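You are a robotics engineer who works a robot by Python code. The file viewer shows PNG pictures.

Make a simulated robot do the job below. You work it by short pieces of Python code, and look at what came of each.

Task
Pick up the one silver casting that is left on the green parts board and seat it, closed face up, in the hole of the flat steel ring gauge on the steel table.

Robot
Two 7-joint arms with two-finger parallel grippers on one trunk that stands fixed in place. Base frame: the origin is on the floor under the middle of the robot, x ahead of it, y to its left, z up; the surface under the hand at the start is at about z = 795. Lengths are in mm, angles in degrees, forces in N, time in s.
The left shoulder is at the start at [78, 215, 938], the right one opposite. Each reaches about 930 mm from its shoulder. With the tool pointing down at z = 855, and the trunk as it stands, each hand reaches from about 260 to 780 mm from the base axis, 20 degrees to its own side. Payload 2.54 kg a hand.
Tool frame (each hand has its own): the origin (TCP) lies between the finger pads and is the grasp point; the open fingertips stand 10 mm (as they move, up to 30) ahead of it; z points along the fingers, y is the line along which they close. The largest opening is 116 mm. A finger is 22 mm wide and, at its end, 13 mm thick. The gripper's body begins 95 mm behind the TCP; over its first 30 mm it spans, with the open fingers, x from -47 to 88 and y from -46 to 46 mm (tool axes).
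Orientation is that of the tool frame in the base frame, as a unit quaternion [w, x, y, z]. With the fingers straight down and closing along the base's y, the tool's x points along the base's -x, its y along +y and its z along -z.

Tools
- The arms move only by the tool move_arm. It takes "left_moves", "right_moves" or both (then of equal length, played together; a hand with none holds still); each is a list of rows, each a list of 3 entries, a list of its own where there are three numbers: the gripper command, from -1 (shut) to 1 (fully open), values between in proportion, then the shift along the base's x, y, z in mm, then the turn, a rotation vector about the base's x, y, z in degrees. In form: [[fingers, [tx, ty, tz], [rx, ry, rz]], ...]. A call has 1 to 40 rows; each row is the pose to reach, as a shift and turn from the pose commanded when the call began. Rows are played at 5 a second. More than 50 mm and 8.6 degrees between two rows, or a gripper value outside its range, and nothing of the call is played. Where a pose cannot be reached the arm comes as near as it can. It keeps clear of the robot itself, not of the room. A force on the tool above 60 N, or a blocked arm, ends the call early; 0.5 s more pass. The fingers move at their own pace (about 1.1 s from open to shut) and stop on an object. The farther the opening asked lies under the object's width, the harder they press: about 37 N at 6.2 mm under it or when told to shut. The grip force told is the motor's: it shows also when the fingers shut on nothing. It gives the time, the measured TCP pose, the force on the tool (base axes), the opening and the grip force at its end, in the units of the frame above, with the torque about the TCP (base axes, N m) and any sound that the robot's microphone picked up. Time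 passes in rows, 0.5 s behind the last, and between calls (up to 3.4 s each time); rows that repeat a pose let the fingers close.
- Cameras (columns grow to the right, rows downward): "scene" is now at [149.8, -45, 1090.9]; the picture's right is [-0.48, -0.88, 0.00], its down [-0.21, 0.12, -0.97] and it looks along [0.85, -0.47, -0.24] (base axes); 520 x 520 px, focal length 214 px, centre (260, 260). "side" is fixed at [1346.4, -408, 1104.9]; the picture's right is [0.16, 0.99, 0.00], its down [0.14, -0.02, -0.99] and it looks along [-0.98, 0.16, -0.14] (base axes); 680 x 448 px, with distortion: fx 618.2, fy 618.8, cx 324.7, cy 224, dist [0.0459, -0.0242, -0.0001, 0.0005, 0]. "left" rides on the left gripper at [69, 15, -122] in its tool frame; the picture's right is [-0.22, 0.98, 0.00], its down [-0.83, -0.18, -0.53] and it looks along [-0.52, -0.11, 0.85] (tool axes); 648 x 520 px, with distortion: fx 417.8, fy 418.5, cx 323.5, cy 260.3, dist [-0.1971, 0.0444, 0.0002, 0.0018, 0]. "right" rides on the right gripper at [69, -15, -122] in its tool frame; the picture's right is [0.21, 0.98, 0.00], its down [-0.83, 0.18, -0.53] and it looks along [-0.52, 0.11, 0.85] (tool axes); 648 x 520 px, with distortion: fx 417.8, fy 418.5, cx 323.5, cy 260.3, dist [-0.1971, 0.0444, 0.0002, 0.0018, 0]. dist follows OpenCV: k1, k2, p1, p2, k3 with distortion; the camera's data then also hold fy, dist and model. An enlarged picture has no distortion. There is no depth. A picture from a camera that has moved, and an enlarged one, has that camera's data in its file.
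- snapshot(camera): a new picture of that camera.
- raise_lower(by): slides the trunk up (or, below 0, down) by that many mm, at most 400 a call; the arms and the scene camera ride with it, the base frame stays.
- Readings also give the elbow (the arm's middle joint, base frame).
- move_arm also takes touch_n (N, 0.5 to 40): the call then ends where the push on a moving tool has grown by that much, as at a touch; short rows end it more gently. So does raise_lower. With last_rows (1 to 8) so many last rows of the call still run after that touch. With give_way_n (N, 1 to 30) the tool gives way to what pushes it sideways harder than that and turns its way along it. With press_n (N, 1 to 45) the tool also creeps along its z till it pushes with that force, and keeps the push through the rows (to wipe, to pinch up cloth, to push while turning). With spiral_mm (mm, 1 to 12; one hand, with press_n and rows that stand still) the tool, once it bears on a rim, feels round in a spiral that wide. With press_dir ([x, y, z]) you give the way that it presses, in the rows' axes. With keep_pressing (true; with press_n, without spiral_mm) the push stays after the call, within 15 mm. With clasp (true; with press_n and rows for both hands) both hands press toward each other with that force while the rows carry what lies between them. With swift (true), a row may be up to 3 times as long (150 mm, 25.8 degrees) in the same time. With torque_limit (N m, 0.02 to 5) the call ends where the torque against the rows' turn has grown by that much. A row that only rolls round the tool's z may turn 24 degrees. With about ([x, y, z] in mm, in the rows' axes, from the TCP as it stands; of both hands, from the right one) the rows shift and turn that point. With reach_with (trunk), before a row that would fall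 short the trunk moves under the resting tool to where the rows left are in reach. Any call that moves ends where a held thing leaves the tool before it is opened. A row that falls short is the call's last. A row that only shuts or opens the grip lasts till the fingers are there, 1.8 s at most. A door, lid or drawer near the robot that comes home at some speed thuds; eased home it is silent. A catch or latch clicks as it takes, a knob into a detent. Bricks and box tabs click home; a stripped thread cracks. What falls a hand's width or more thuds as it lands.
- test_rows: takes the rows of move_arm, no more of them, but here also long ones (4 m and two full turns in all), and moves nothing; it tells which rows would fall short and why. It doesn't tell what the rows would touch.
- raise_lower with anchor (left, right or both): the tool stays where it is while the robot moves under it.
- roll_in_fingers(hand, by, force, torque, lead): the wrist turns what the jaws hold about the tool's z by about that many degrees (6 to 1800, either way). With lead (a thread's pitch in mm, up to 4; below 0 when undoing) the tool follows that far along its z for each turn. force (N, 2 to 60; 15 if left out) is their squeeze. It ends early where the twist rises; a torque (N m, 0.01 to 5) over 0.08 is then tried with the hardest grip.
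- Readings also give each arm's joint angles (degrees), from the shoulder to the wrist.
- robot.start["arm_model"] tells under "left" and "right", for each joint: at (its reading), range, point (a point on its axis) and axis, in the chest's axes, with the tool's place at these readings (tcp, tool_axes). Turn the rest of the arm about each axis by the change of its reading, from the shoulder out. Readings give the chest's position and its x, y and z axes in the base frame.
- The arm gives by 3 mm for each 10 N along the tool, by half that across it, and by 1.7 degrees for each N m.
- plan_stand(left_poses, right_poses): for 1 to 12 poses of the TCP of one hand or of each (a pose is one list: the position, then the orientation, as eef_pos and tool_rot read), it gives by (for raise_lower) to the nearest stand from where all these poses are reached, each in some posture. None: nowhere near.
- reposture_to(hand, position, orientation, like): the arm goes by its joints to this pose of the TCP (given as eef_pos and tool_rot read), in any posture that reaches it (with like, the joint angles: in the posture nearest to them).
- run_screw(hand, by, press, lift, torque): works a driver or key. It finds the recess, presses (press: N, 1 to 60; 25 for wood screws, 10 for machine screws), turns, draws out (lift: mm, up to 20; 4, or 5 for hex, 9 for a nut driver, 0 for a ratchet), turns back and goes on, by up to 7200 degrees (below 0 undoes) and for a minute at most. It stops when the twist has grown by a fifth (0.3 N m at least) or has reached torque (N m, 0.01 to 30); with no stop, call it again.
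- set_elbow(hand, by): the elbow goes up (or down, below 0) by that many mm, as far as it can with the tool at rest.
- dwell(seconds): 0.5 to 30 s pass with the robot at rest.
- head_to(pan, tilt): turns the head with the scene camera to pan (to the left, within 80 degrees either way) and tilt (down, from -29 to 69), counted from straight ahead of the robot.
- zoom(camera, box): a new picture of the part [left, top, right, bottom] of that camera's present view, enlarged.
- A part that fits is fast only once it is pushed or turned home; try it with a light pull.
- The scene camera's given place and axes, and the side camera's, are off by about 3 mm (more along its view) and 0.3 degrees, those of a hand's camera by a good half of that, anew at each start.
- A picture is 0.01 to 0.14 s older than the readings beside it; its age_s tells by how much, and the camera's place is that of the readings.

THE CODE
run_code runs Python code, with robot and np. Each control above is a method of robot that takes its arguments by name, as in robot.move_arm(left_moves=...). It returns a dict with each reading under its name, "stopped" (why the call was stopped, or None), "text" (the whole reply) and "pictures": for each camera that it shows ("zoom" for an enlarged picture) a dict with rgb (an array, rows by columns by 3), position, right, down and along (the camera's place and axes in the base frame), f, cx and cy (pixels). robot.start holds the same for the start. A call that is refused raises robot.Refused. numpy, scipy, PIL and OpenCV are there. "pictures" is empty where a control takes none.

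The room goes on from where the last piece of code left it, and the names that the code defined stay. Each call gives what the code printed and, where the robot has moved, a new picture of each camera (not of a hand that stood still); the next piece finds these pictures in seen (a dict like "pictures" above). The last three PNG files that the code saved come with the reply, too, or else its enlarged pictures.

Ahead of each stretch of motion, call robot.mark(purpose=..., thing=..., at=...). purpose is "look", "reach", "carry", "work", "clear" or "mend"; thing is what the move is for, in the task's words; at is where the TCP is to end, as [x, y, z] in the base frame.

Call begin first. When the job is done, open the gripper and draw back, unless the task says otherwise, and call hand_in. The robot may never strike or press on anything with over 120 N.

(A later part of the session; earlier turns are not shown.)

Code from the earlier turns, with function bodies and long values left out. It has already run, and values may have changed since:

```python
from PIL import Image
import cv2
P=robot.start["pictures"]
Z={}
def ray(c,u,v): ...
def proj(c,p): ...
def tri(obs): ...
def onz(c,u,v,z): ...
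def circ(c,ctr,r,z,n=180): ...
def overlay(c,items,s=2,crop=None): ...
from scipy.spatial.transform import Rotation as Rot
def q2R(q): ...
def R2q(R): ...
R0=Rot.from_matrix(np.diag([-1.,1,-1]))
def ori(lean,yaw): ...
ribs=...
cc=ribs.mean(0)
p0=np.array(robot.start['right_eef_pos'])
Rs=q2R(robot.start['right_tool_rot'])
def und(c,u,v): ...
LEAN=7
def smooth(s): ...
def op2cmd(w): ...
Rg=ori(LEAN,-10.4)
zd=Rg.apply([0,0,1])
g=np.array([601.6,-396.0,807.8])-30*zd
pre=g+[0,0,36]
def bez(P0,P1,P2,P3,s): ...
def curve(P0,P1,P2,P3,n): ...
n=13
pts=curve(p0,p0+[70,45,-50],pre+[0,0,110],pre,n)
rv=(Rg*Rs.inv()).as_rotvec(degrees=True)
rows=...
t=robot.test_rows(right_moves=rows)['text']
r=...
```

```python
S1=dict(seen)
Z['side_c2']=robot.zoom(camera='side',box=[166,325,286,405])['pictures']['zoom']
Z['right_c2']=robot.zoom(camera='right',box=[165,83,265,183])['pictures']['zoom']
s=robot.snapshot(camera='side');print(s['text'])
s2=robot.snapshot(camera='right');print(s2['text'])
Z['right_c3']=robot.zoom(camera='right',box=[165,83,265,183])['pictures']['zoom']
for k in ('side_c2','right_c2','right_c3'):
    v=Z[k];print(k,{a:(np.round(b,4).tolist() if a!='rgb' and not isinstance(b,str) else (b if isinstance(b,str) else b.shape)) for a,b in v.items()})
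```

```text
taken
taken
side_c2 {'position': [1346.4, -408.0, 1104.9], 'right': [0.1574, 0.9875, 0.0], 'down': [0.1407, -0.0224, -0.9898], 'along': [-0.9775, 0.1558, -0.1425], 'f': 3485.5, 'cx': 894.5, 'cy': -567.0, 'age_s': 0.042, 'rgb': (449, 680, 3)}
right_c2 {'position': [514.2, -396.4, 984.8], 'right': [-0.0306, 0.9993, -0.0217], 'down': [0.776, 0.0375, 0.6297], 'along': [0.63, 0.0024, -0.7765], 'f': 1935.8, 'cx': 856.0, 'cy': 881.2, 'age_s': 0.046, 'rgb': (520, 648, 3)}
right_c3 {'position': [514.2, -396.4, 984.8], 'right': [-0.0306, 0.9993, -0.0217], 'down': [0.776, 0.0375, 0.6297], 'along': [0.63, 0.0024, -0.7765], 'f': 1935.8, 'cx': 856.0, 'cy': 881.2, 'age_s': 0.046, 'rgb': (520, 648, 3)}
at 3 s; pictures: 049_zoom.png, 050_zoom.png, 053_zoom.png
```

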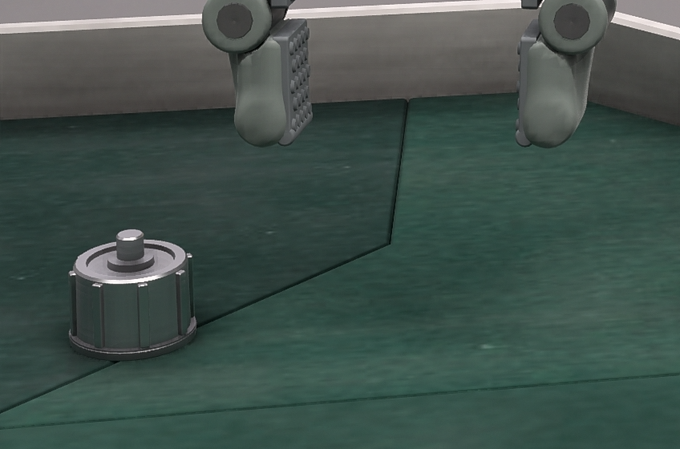

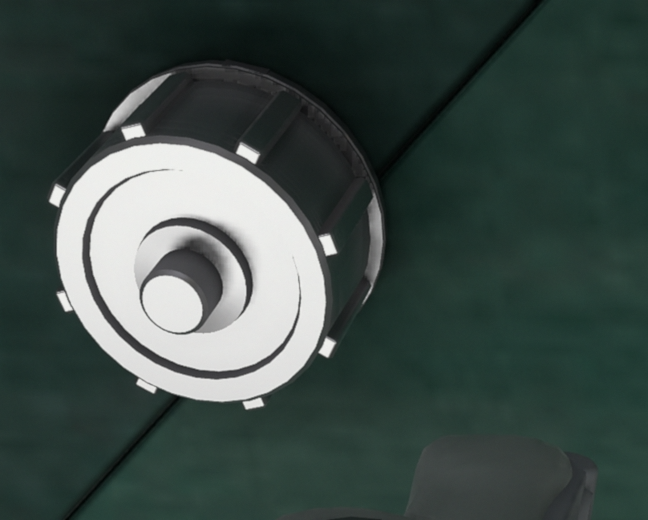

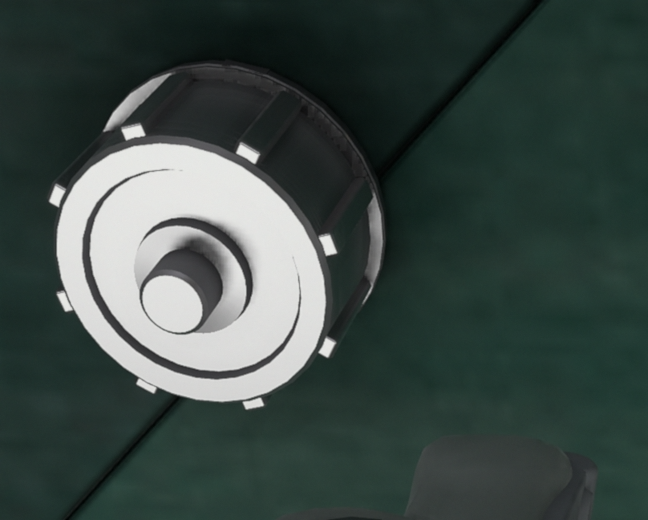

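```python
c=Z['right_c2'];sd=Z['side_c2']
pin,res=tri([(c,171.5,304),(sd,130,234)]);print('pin',pin,res)
rp=[(134,131),(248,153),(328,244),(328,347),(254,404),(146,386),(63,301),(57,195)]
for z in (812,813,814):
    ribs=np.array([onz(c,u,v,z) for u,v in rp]);cc=ribs.mean(0)
    print(z,cc.round(2),np.round(np.degrees(np.arctan2(*(ribs-cc)[:,1::-1].T))%45,1),np.round(np.linalg.norm(ribs-cc,axis=1),2),onz(c,171.5,304,z+7.3).round(2))
pm=np.array(r['right_eef_pos']);Rm=q2R(r['right_tool_rot'])
print(pm,Rm.as_matrix().round(4))
def padpts(pm,Rm,w,tip=30):
    out=[]
    for sgn in (-1,1):
        out+= [pm+Rm.apply([x,sgn*w/2,tip]) for x in np.linspace(-11,11,45)]
        for x in (-11,11): out+=[pm+Rm.apply([x,sgn*w/2,z]) for z in np.linspace(tip-22,tip,45)]
    return np.array(out)
Z['side_f']=robot.zoom(camera='side',box=[195,315,285,365])['pictures']['zoom']
Z['right_f']=robot.zoom(camera='right',box=[210,130,450,290])['pictures']['zoom']
for k in ('side_f','right_f'):
    Image.fromarray(overlay(Z[k],[(proj(Z[k],padpts(pm,Rm,47.6)),(255,0,0))],2)).save(k+'.png')
print(Z['right_f']['f'],Z['right_f']['cx'],Z['right_f']['cy'],Z['side_f']['f'])
```

```text
pin [ 585.69915845 -459.41418918  817.71224447] [[-0.0, -0.2, 0.1], [0.0, 0.2, -0.1]]
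812 [ 585.12 -459.03  812.  ] [13.5 14.  14.4 14.3 14.4 14.  13.7 13.7] [13.13 13.09 13.11 13.14 13.23 13.27 13.32 13.12] [ 585.04 -459.05  819.3 ]
813 [ 584.71 -458.67  813.  ] [13.5 14.  14.4 14.3 14.4 14.  13.7 13.7] [13.05 13.02 13.04 13.06 13.16 13.2  13.24 13.04] [ 584.61 -458.67  820.3 ]
814 [ 584.3 -458.3  814. ] [13.5 14.  14.4 14.3 14.4 14.  13.7 13.7] [12.98 12.94 12.96 12.99 13.08 13.12 13.16 12.96] [ 584.18 -458.3   821.3 ]
[ 599.3 -394.6  872.2] [[-0.9764  0.1793  0.1207]
 [ 0.1786  0.9838 -0.0169]
 [-0.1218  0.005  -0.9925]]
1087.0 306.4 396.2 4683.4
at 3 s; pictures: side_f.png, right_f.png
```

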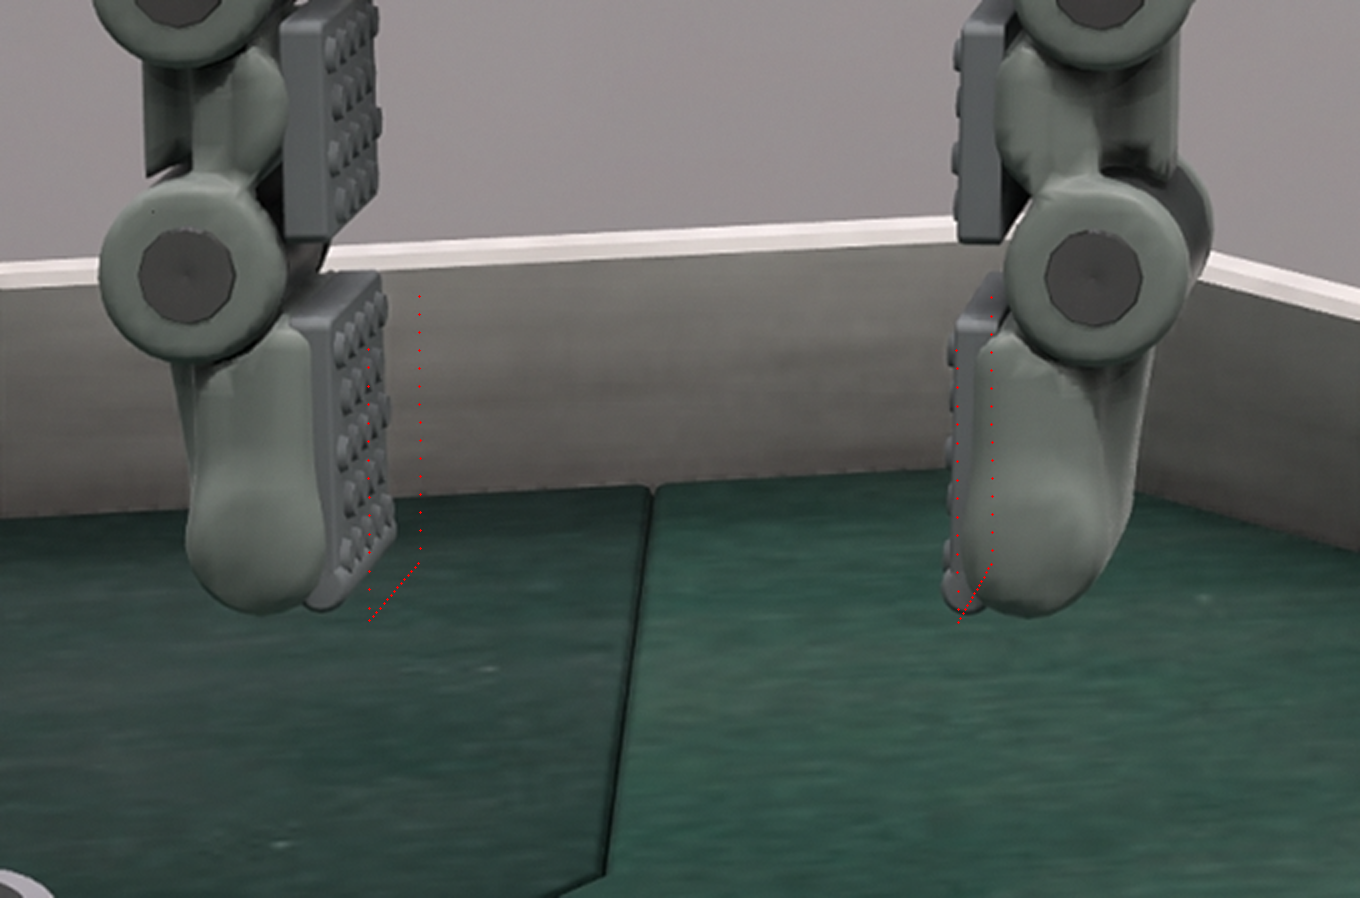

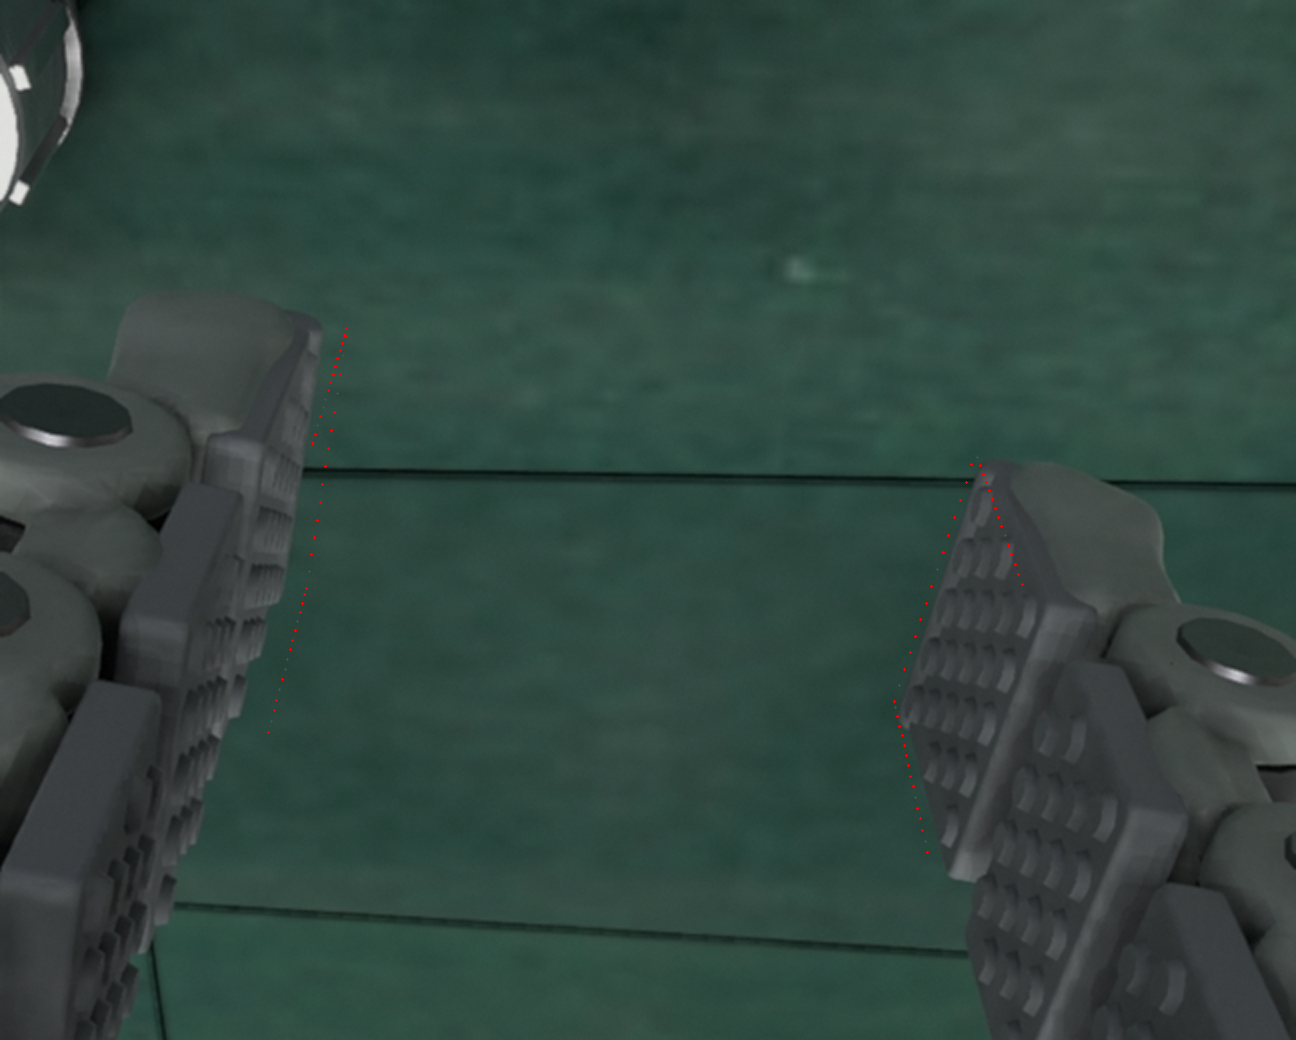

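```python
Rg=ori(LEAN,-8.5); zd=Rg.apply([0,0,1])
tipg=np.array([585.6,-459.0,805.0])
g=tipg-30*zd
pre=g+[0,0,18]
n=6
pts=curve(pm,pm+[-6,-28,0],pre+[1,5,18],pre,n)
rv=(Rg*Rm.inv()).as_rotvec(degrees=True)
rows=[[op2cmd(48),(p-pm).tolist(),(rv*smooth((i+1)/n)).tolist()] for i,p in enumerate(pts)]
t=robot.test_rows(right_moves=rows)['text'];print(t)
def show(r):
    print({k:r[k] for k in ('clock','stopped','right_eef_pos','right_tool_rot','right_contact_force','right_ft_torque','right_opening','right_gripper_force','right_joint angles','chest position') if k in r})
    ex=[l for l in r['text'].split('\n') if not l.startswith(('left_','right_','clock','chest','head','trunk'))]
    print(ex)
if 'every row' in t:
    robot.mark(purpose='reach',thing='silver casting',at=pre.tolist())
    r=robot.move_arm(right_moves=rows);show(r);print(pre,R2q(Rg))
    Z['s']=robot.zoom(camera='side',box=[150,338,246,402])['pictures']['zoom']
    Z['h']=robot.zoom(camera='right',box=[210,110,450,290])['pictures']['zoom']
```

```text
every row is in reach
{'clock': 4.9, 'stopped': None, 'right_eef_pos': [579.9, -461.0, 853.6], 'right_tool_rot': [0.06, 0.077, 0.995, -0.005], 'right_contact_force': [-0.5, -0.6, -0.2], 'right_ft_torque': [0.0, 0.01, -0.02], 'right_opening': 47.6, 'right_gripper_force': 0.0, 'right_joint angles': [119.4, -12.0, 106.9, 80.4, 65.6, 81.7, 125.3], 'chest position': [48.4, -0.0, 937.2]}
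["right joints allow a turn about the tool's z of: [50.0, -320.0]"]
[ 581.98407858 -458.45959692  852.77638455] [0.06088066735118929, 0.07397026292253374, 0.9953901124804447, -0.004524215093562384]
at 5 s; pictures: scene, right, side, 058_zoom.png, 059_zoom.png
```

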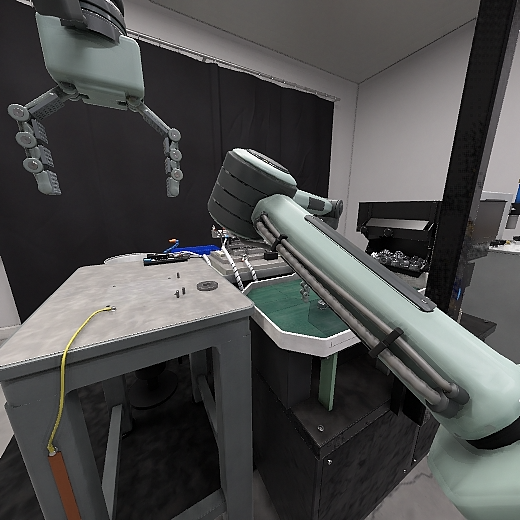

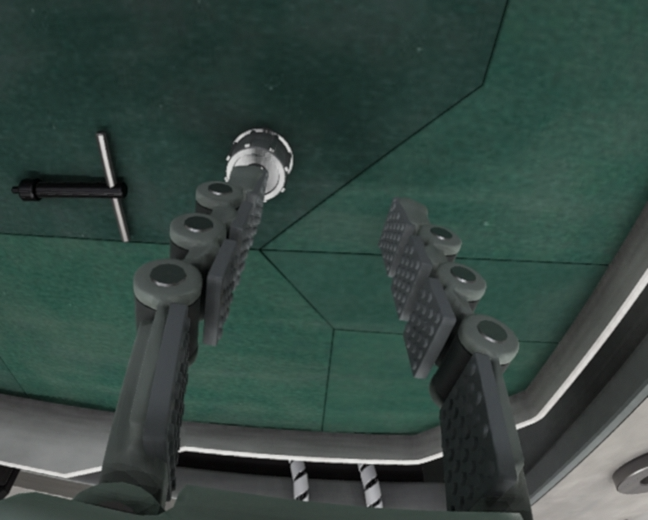

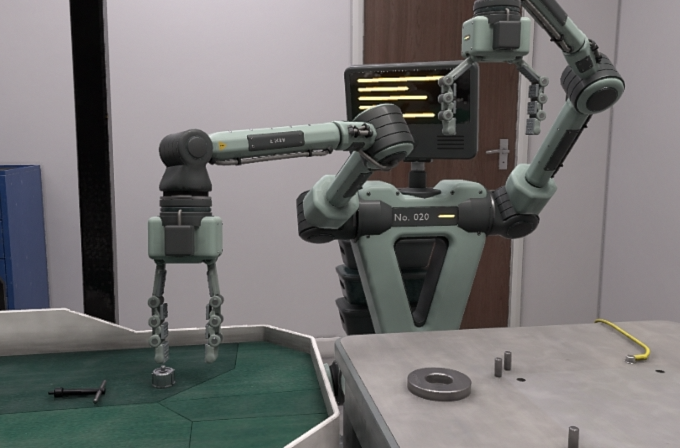

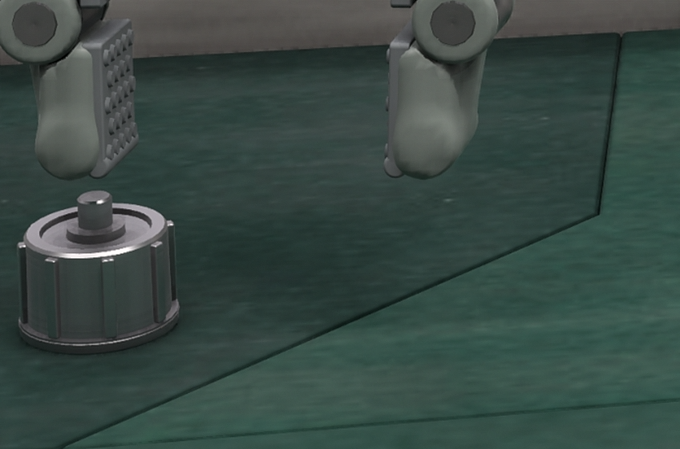

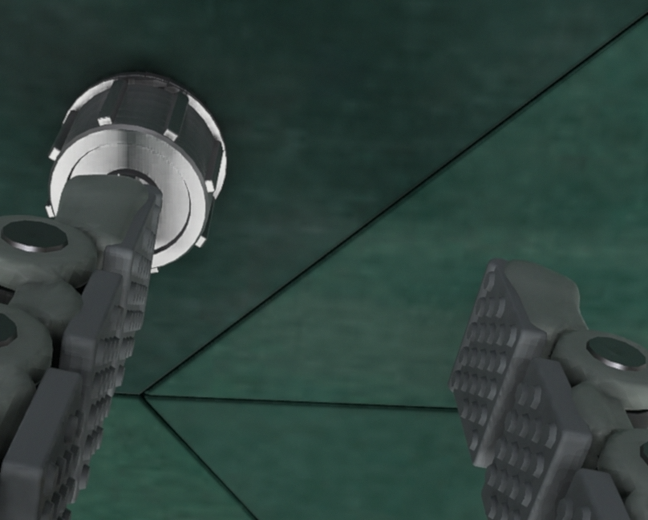

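```python
def meas(sd,h,pinuv,rp):
    ribs=np.array([onz(h,u,v,810.7) for u,v in rp])
    A=np.c_[2*ribs[:,:2],np.ones(len(ribs))];b=(ribs[:,:2]**2).sum(1);x=np.linalg.lstsq(A,b,rcond=None)[0]
    cc=x[:2];rad=np.sqrt(x[2]+cc@cc)
    o,d=ray(sd,*pinuv);ps=o+d*(cc[0]-o[0])/d[0]
    print('centre',cc.round(2),'r',rad.round(2),'rib',np.round(np.degrees(np.arctan2(ribs[:,1]-cc[1],ribs[:,0]-cc[0]))%45,1),'side pin',ps.round(2))
    return cc
meas(Z['s'],Z['h'],(95,197),[(54,154),(104,121),(171,135),(210,186),(201,241),(49,211)])
print(r['text'])
d=robot.dwell(seconds=0.5);print(d['text'])
Z['s2']=robot.zoom(camera='side',box=[120,338,216,402])['pictures']['zoom']
Z['h2']=robot.zoom(camera='right',box=[150,90,390,270])['pictures']['zoom']
print(proj(Z['s2'],ray(Z['s'],95,197)[0]+800*ray(Z['s'],95,197)[1]))
```

```text
centre [ 579.52 -491.58] r 13.45 rib [13.6 14.1 13.8 14.4 15.  13.3] side pin [ 579.52 -490.65  818.12]
clock: 4.9
left_eef_pos: [481.8, -22.4, 1114.7]
left_tool_rot: [0.001, -0.001, 1.0, -0.001]
left_contact_force: [-0.1, 0.4, -0.1]
left_ft_torque: [0.01, -0.02, 0.0]
left_opening: 115.8
left_gripper_force: 0.1
left_joint angles: [136.8, 6.1, -92.3, 57.8, -49.5, 115.3, -119.7]
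left_elbow: [317.6, 229.2, 1191.1]
right_eef_pos: [579.9, -461.0, 853.6]
right_tool_rot: [0.06, 0.077, 0.995, -0.005]
right_contact_force: [-0.5, -0.6, -0.2]
right_ft_torque: [0.0, 0.01, -0.02]
right_opening: 47.6
right_gripper_force: 0.0
right_joint angles: [119.4, -12.0, 106.9, 80.4, 65.6, 81.7, 125.3]
right_elbow: [382.0, -158.7, 1105.0]
right joints allow a turn about the tool's z of: [50.0, -320.0]
trunk travel left (down, up): [-175.0, 114.0]
chest position: [48.4, -0.0, 937.2]
chest axes: [[1.0, 0.0, 0.0], [0.0, 1.0, 0.0], [0.0, 0.0, 1.0]]
head pan, tilt: [-28.8, 14.0]
clock: 5.4
left_eef_pos: [481.9, -22.4, 1114.6]
left_tool_rot: [0.0, -0.001, 1.0, -0.001]
left_contact_force: [0.3, -1.3, -1.0]
left_mean force: [0.16, -0.24, 0.29]
left_ft_torque: [0.02, 0.02, -0.03]
left_opening: 115.8
left_gripper_force: 0.1
left_joint angles: [136.8, 6.1, -92.3, 57.8, -49.5, 115.3, -119.7]
left_elbow: [317.6, 229.2, 1191.1]
right_eef_pos: [580.0, -461.0, 853.9]
right_tool_rot: [0.06, 0.077, 0.995, -0.006]
right_contact_force: [0.1, 0.5, -0.6]
right_mean force: [0.32, 0.28, -0.21]
right_ft_torque: [0.03, -0.03, -0.01]
right_opening: 47.9
right_gripper_force: 0.0
right_joint angles: [119.4, -12.0, 106.9, 80.4, 65.6, 81.7, 125.3]
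right_elbow: [385.3, -160.3, 1100.8]
trunk travel left (down, up): [-175.0, 114.0]
chest position: [48.4, -0.0, 937.2]
chest axes: [[1.0, 0.0, 0.0], [0.0, 1.0, 0.0], [0.0, 0.0, 1.0]]
head pan, tilt: [-28.8, 14.0]
[[305.09256413 197.85118495]]
at 5 s; pictures: scene, side, 062_zoom.png, 063_zoom.png
```

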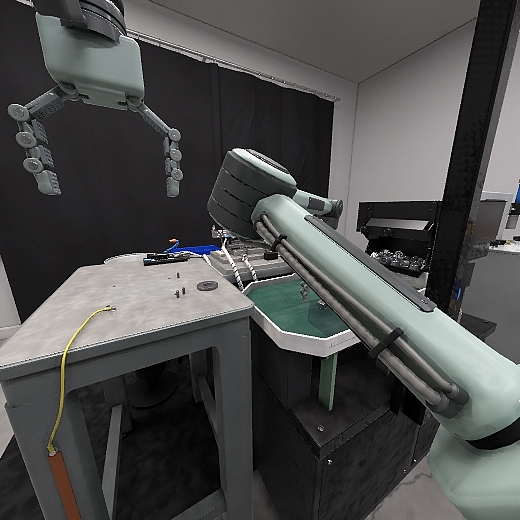

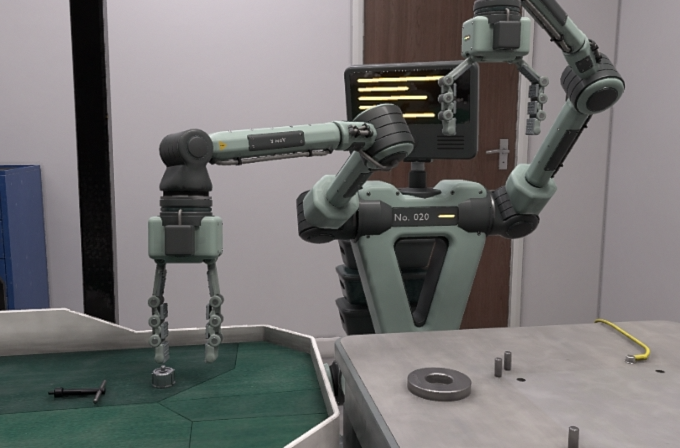

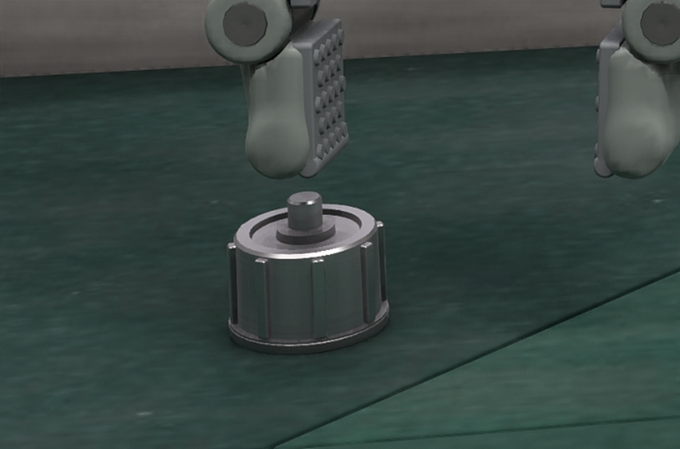

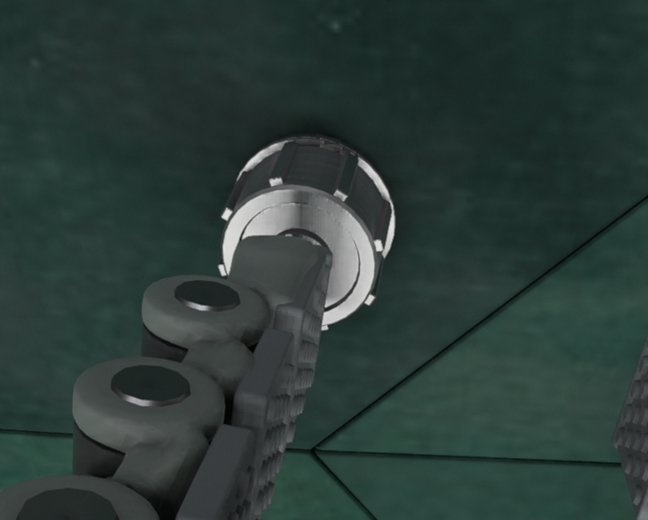

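```python
h=Z['h2']
rp=[(226,214),(276,181),(341,196),(379,245),(370,300),(222,270)]
ribs=np.array([onz(h,u,v,810.7) for u,v in rp])
cc0=np.array([579.5,-491.5])
ang=np.degrees(np.arctan2(ribs[:,1]-cc0[1],ribs[:,0]-cc0[0]));ang=np.round((ang-14)/45)*45+14
A=np.zeros((12,3));A[0::2,0]=1;A[1::2,1]=1;A[0::2,2]=np.cos(np.radians(ang));A[1::2,2]=np.sin(np.radians(ang))
x=np.linalg.lstsq(A,ribs[:,:2].ravel(),rcond=None)[0];print(x,(A@x-ribs[:,:2].ravel()).round(2))
pm=np.array(d['right_eef_pos']);Rm=q2R(d['right_tool_rot'])
tipg=np.array([x[0],x[1]+0.5,805.0]);g=tipg-30*Rm.apply([0,0,1])
n=7
pts=curve(pm,pm+[-4,-26,0],g+[0,0,20],g,n)
print(np.round(np.array(pts)-g,1))
rows=[[op2cmd(48),(p-pm).tolist(),[0,0,0]] for p in pts]
t=robot.test_rows(right_moves=rows)['text'];print(t)
if 'every row' in t and np.hypot(*(x[:2]-cc0))<2:
    robot.mark(purpose='reach',thing='silver casting',at=g.tolist())
    r=robot.move_arm(right_moves=rows);show(r);print(g)
    Z['s']=robot.zoom(camera='side',box=[115,338,211,402])['pictures']['zoom']
    Z['h']=robot.zoom(camera='right',box=[210,110,450,290])['pictures']['zoom']
```

```text
[ 579.66053076 -491.55518592   13.45239925] [-0.02  0.04  0.05 -0.05 -0.16 -0.04  0.1   0.03 -0.01 -0.03  0.04  0.05]
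[[ 3.5 27.  19.1]
 [ 2.6 20.9 19.1]
 [ 1.4 12.4 18.8]
 [ 0.3  3.7 16.2]
 [ 0.   0.4  8.6]
 [-0.   0.   2.4]
 [ 0.   0.   0. ]]
every row is in reach
{'clock': 7.0, 'stopped': None, 'right_eef_pos': [577.7, -489.7, 833.1], 'right_tool_rot': [0.06, 0.077, 0.995, -0.006], 'right_contact_force': [0.5, 0.0, -0.4], 'right_ft_torque': [-0.01, 0.02, 0.02], 'right_opening': 47.7, 'right_gripper_force': 0.1, 'right_joint angles': [117.4, -8.1, 107.0, 78.7, 66.6, 80.1, 123.0], 'chest position': [48.4, -0.0, 937.2]}
["right joints allow a turn about the tool's z of: [50.0, -320.0]"]
[ 576.10479291 -490.4195253   834.78175052]
at 7 s; pictures: scene, right, side, 067_zoom.png, 068_zoom.png
```

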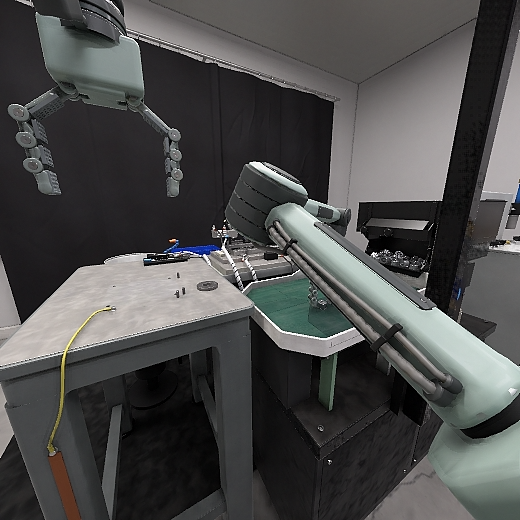

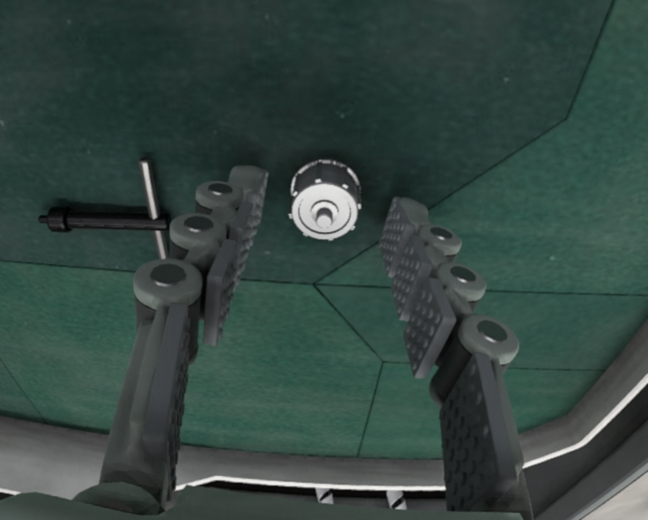

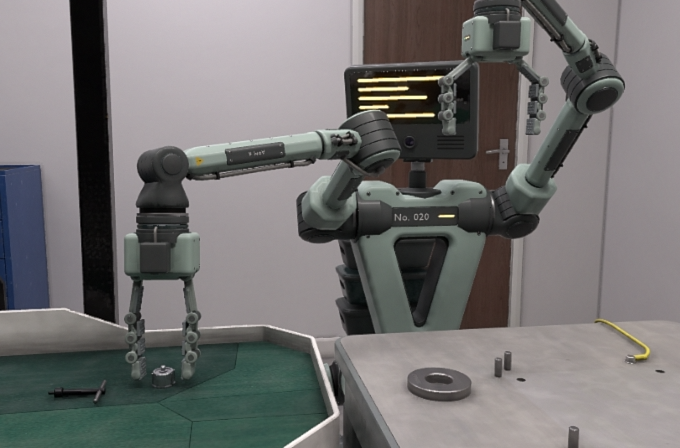

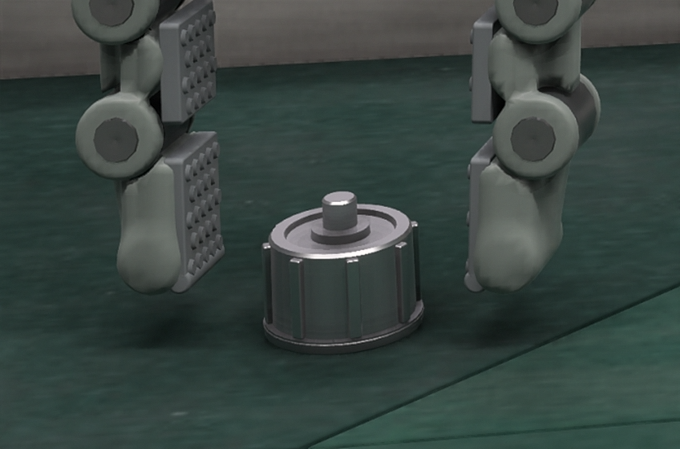

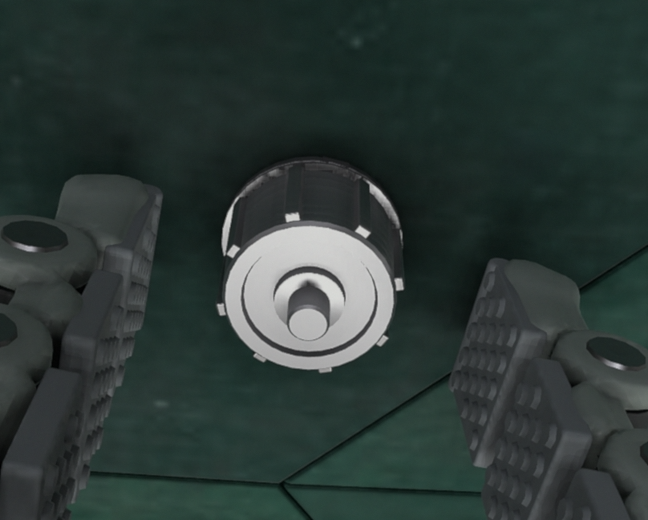

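```python
pm=np.array(r['right_eef_pos'])
dlt=[-0.9,-0.5,1.1]
robot.mark(purpose='reach',thing='silver casting',at=(pm+dlt).tolist())
r=robot.move_arm(right_moves=[[op2cmd(36),dlt,[0,0,0]],[-1,dlt,[0,0,0]],[-1,dlt,[0,0,0]],[-1,dlt,[0,0,0]]]);show(r)
Z['s']=robot.zoom(camera='side',box=[115,338,211,402])['pictures']['zoom']
Z['h']=robot.zoom(camera='right',box=[265,150,385,250])['pictures']['zoom']
```

```text
{'clock': 8.3, 'stopped': None, 'right_eef_pos': [576.3, -489.6, 835.6], 'right_tool_rot': [0.06, 0.077, 0.995, -0.006], 'right_contact_force': [-0.4, -0.7, -0.7], 'right_ft_torque': [0.04, -0.01, -0.01], 'right_opening': 27.1, 'right_gripper_force': 37.0, 'right_joint angles': [117.6, -8.1, 106.8, 78.9, 66.5, 80.2, 122.9], 'chest position': [48.4, -0.0, 937.2]}
["right joints allow a turn about the tool's z of: [50.0, -320.0]"]
at 8 s; pictures: scene, right, side, 071_zoom.png, 072_zoom.png
```

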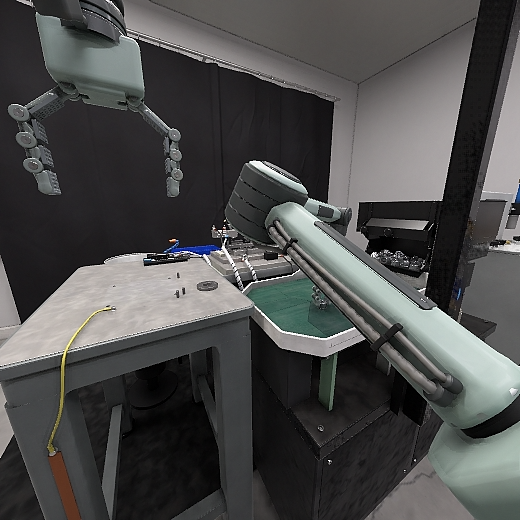

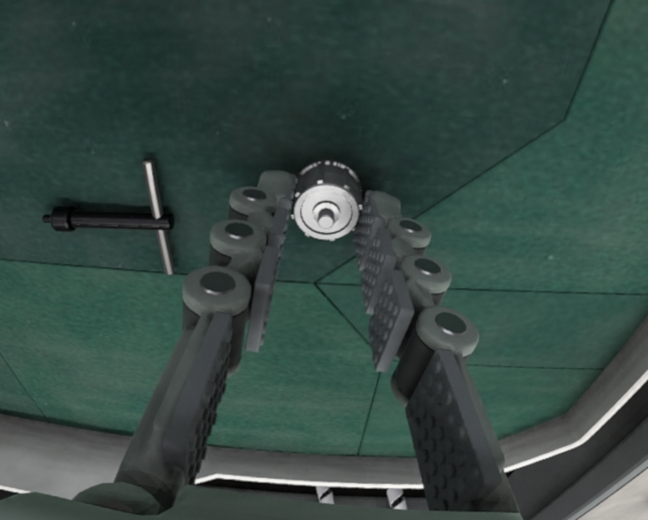

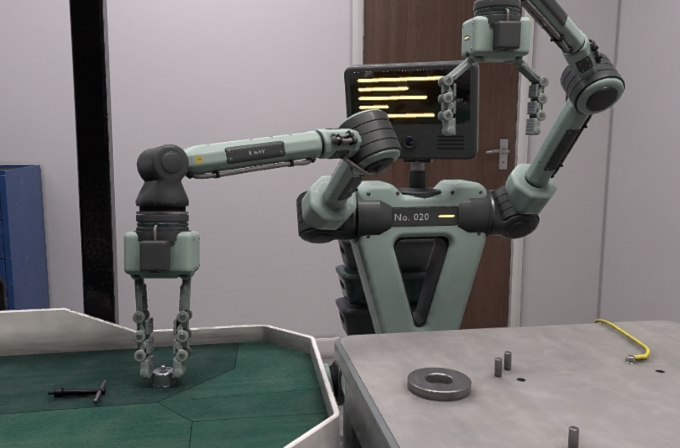

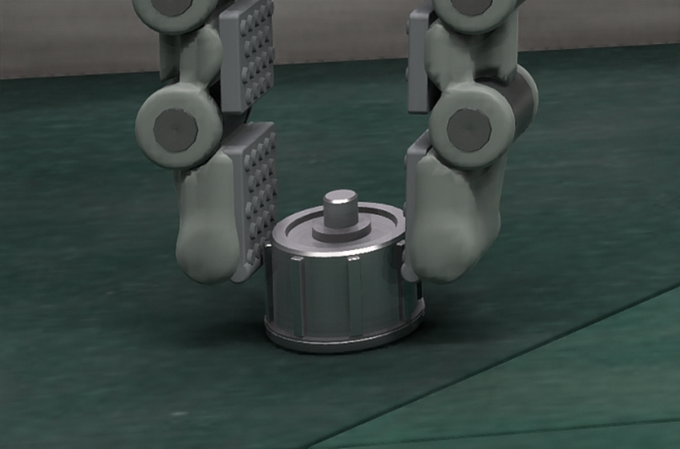

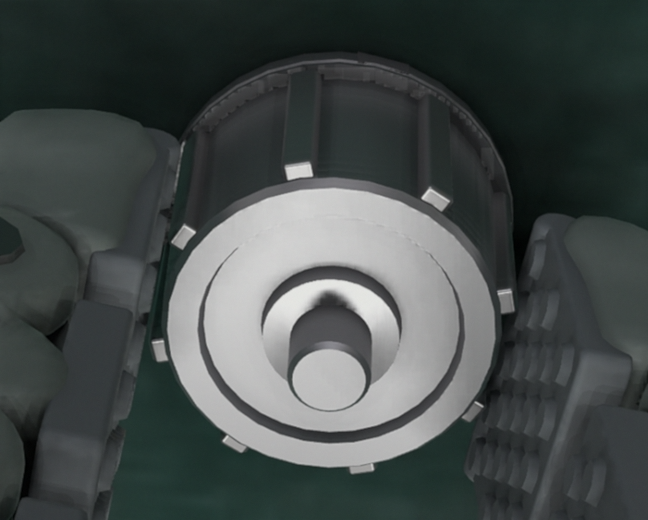

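```python
Zg=dict(s=Z['s'],h=Z['h']);pg=np.array(r['right_eef_pos']);Rgm=q2R(r['right_tool_rot'])
robot.mark(purpose='carry',thing='silver casting',at=(pg+[0,0,100]).tolist())
r=robot.raise_lower(by=100);show(r)
Z['h']=robot.zoom(camera='right',box=[265,150,385,250])['pictures']['zoom']
pm=np.array(r['right_eef_pos']);Rm=q2R(r['right_tool_rot'])
cast_t=Rgm.inv().apply(np.array([579.6,-491.0,794.7])-pg);print('bottom in tool',cast_t)
for yaw in (0,8,15,22):
    R=Rot.from_euler('z',yaw+8.8,degrees=True)*Rgm
    rows=[[-1,(np.array([770,-197,zz])-R.apply(cast_t)-pm).tolist(),(R*Rm.inv()).as_rotvec(degrees=True).tolist()] for zz in (895,872,848,900)]
    print(yaw,robot.test_rows(right_moves=rows)['text'])
```

```text
{'clock': 10.1, 'stopped': None, 'right_eef_pos': [577.5, -489.2, 936.7], 'right_tool_rot': [0.059, 0.077, 0.995, -0.006], 'right_contact_force': [-0.1, 0.1, -0.8], 'right_ft_torque': [0.02, 0.03, -0.01], 'right_opening': 27.1, 'right_gripper_force': 37.1, 'right_joint angles': [117.9, -8.0, 107.2, 78.8, 66.1, 80.0, 123.0], 'chest position': [48.6, 0.8, 1036.1]}
[]
bottom in tool [ 1.47258576 -0.76457247 41.02324853]
0 every row is in reach
8 every row is in reach
15 every row is in reach
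22 every row is in reach
at 10 s; pictures: scene, right, left, side, 075_zoom.png
```

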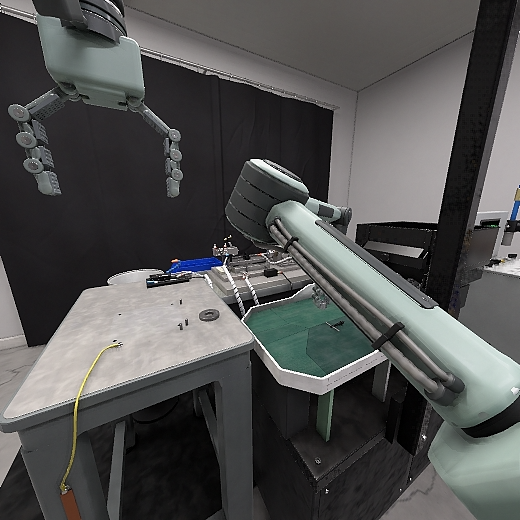

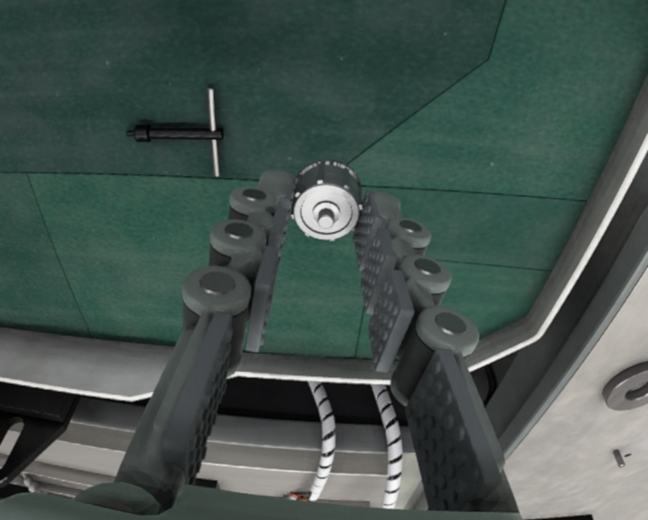

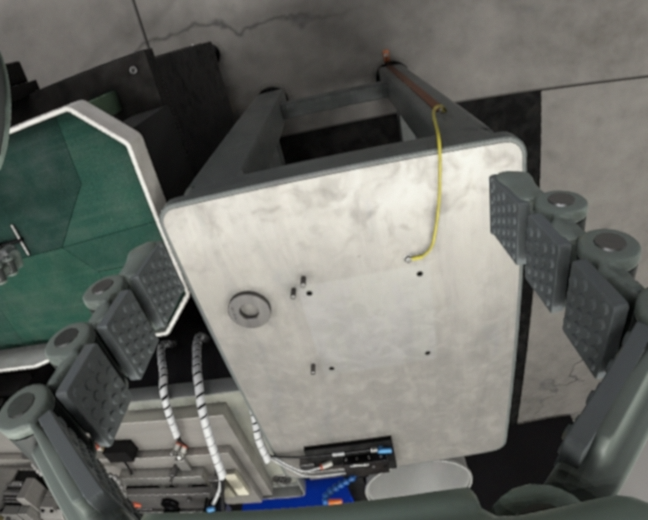

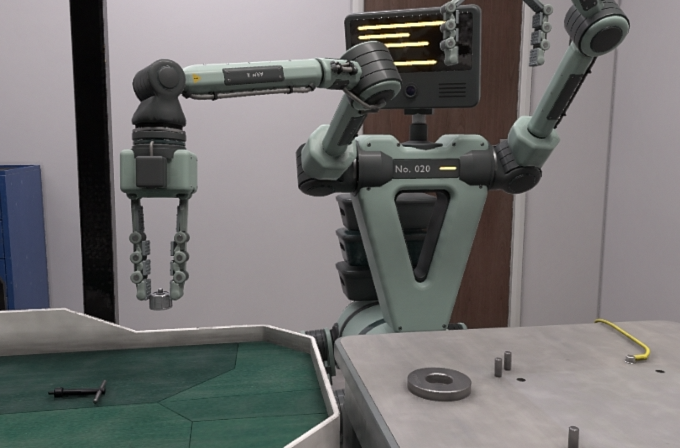

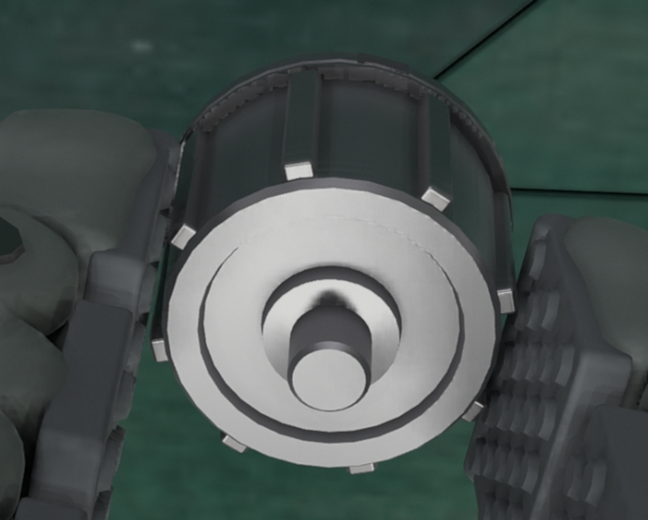

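```python
Rp=Rot.from_euler('z',8+8.8,degrees=True)*Rgm
hov=np.array([769.8,-197,872.0])-Rp.apply(cast_t)
n=14
pts=curve(pm,pm+[60,100,8],hov+[-15,-25,42],hov,n)
rv=(Rp*Rm.inv()).as_rotvec(degrees=True)
rows=[[-1,(p-pm).tolist(),(rv*smooth(min(1,(i+1)/(n-2)))).tolist()] for i,p in enumerate(pts)]
print(np.round(np.array(pts)-hov,1))
t=robot.test_rows(right_moves=rows)['text'];print(t)
if 'every row' in t:
    robot.mark(purpose='carry',thing='silver casting',at=hov.tolist())
    r=robot.move_arm(right_moves=rows);show(r);print(hov,R2q(Rp))
    Z['s']=robot.zoom(camera='side',box=[394,338,490,402])['pictures']['zoom']
    Z['h']=robot.zoom(camera='right',box=[225,100,425,260])['pictures']['zoom']
    Z['l']=robot.zoom(camera='left',box=[210,270,290,350])['pictures']['zoom']
```

```text
[[-186.1 -288.2   24.2]
 [-178.6 -275.8   25.1]
 [-166.9 -256.9   26.5]
 [-151.8 -232.9   28. ]
 [-134.  -205.    29.5]
 [-114.4 -174.6   30.6]
 [ -93.8 -143.    31. ]
 [ -73.  -111.4   30.4]
 [ -53.1  -81.2   28.5]
 [ -35.   -53.8   24.9]
 [ -19.7  -30.5   19.4]
 [  -8.2  -13.    11.9]
 [  -1.8   -2.9    3.9]
 [   0.     0.     0. ]]
every row is in reach
{'clock': 13.4, 'stopped': None, 'right_eef_pos': [766.0, -196.1, 913.2], 'right_tool_rot': [0.06, -0.068, 0.996, 0.002], 'right_contact_force': [-0.4, -0.1, 0.0], 'right_ft_torque': [-0.01, 0.02, 0.02], 'right_opening': 27.1, 'right_gripper_force': 36.9, 'right_joint angles': [106.1, -18.0, 112.7, 36.4, 69.6, 85.8, 156.2], 'chest position': [47.2, 0.5, 1038.4]}
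["right joints allow a turn about the tool's z of: [10.0, -330.0]"]
[ 766.23620114 -196.61355763  912.9       ] [0.060245189679199625, -0.0691928297657639, 0.9957785200221703, 0.002829927910664507]
at 13 s; pictures: scene, right, side, 083_zoom.png, 084_zoom.png, 085_zoom.png
```

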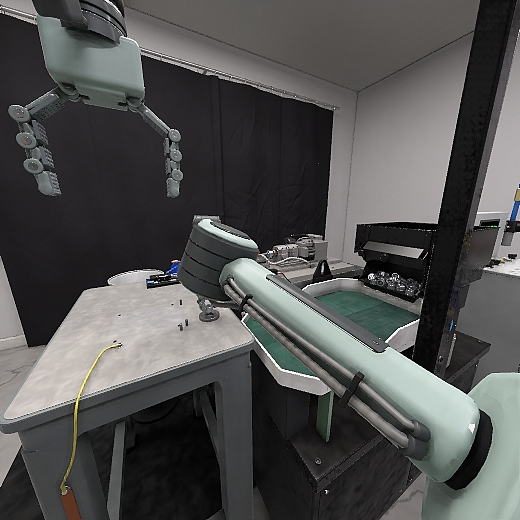

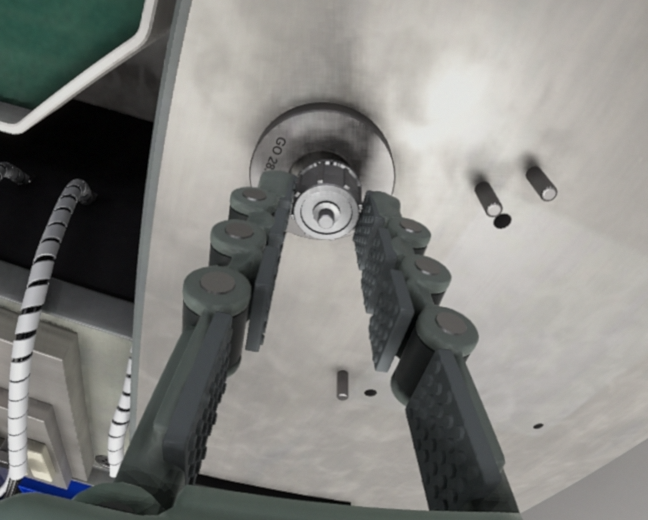

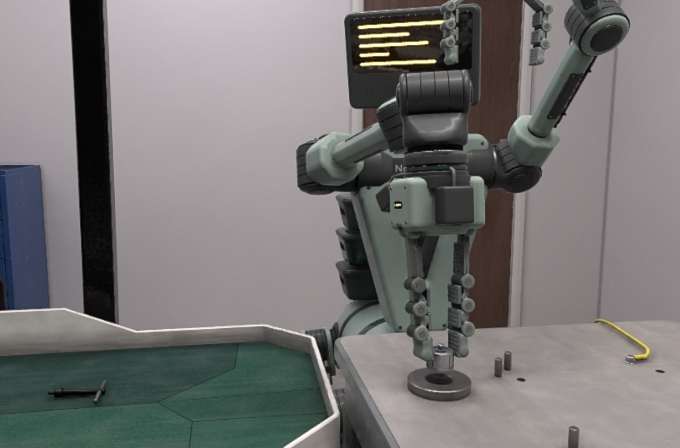

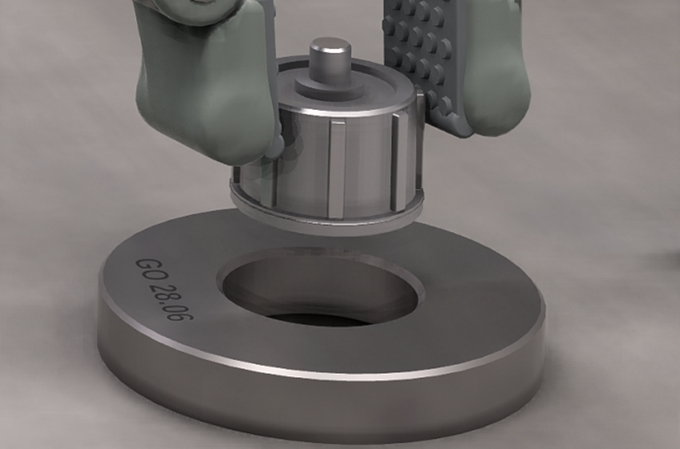

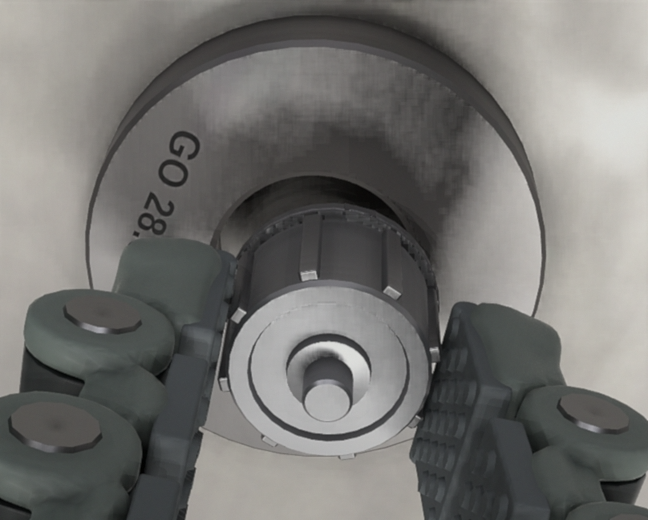

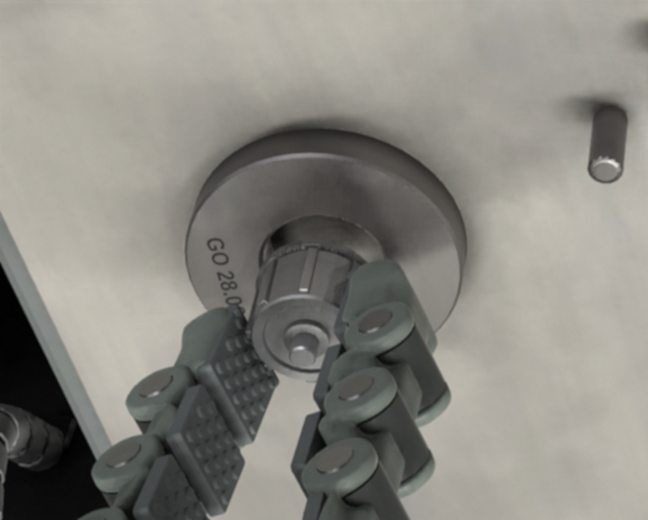

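```python
from scipy.optimize import least_squares
from scipy.ndimage import map_coordinates, gaussian_filter
def edgefit(c,p0_,arcs,w=4,it=3,free=False):
    G=gaussian_filter(c['rgb'].astype(float).mean(2),0.8)
    p=np.array(p0_,float);e1=np.array(c['right']);o=np.array(c['position']);dv=(p-o)/np.linalg.norm(p-o)
    e1=e1-dv*(e1@dv);e1/=np.linalg.norm(e1);e2=np.cross(dv,e1)
    for _ in range(it):
        P3=[];N=[];T=[]
        for rad,dz,a0,a1,sg in arcs:
            t=np.radians(np.linspace(a0,a1,int(abs(a1-a0)/3)))
            q=np.c_[rad*np.cos(t),rad*np.sin(t),np.full(len(t),dz)]
            u=proj(c,p+q);u2=proj(c,p+q*[1.01,1.01,1]);tt=np.gradient(u,axis=0);nn=np.c_[tt[:,1],-tt[:,0]];nn/=np.linalg.norm(nn,axis=1)[:,None]
            nn*=np.sign(((u2-u)*nn).sum(1))[:,None]
            s=np.linspace(-w,w,8*w+1)
            for qi,ui,ni in zip(q,u,nn):
                pr=map_coordinates(G,[ui[1]-.5+s*ni[1],ui[0]-.5+s*ni[0]],order=1);gr=np.gradient(pr)
                gr=np.abs(gr) if sg==0 else gr*sg
                k=gr.argmax();P3.append(qi);N.append(ni);T.append(ui+s[k]*ni)
        P3,N,T=map(np.array,(P3,N,T))
        f=lambda x:((proj(c,p+x[0]*e1+x[1]*e2+(x[2]*dv if free else 0)+P3)-T)*N).sum(1)+0*x[2]
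        so=least_squares(f,[0,0,0],loss='soft_l1',f_scale=0.5);x=so.x
        p=p+x[0]*e1+x[1]*e2+(x[2]*dv if free else 0)
    return p,np.median(np.abs(so.fun)),T
def near(c,u,v,pp):
    o,d=ray(c,u,v);return o+d*((np.array(pp)-o)@d)
ring0=[770,-197,860.5];pin0=[769.6,-196.5,895.8]
guess={'s':((321,286),(330,45.5)),'h':((316,262),(327,403)),'l':((323,262),(304,355))}
ims=[]
for k in 'shl':
    c=Z[k];pr=near(c,*guess[k][0],ring0);pp=near(c,*guess[k][1],pin0)
    print(k,proj(c,ring0).round(1),proj(c,pin0).round(1),pr.round(2),pp.round(2))
    it=[(circ(c,pr,15,pr[2]),(255,255,0)),(circ(c,pr,31.2,pr[2]),(0,255,255)),(circ(c,pr,32,pr[2]-.8),(0,255,0)),(circ(c,pp,2.6,pp[2]),(255,0,0)),(circ(c,pp,12.1,pp[2]-6),(255,0,0)),(circ(c,pp,13.9,pp[2]-23.3),(255,0,255))]
    Image.fromarray(overlay(c,it,2)).save(f'ov_{k}.png')
```

```text
s [[329.4 278.5]] [[338.3  43.1]] [ 769.99 -198.26  859.44] [ 769.32 -197.66  895.4 ]
h [[318.4 278.3]] [[314.9 418.7]] [ 768.22 -198.04  859.44] [ 767.62 -195.7   894.71]
l [[327.7 263.3]] [[305.2 364. ]] [ 769.47 -197.93  860.47] [ 768.1  -196.44  894.57]
at 13 s; pictures: ov_s.png, ov_h.png, ov_l.png
```

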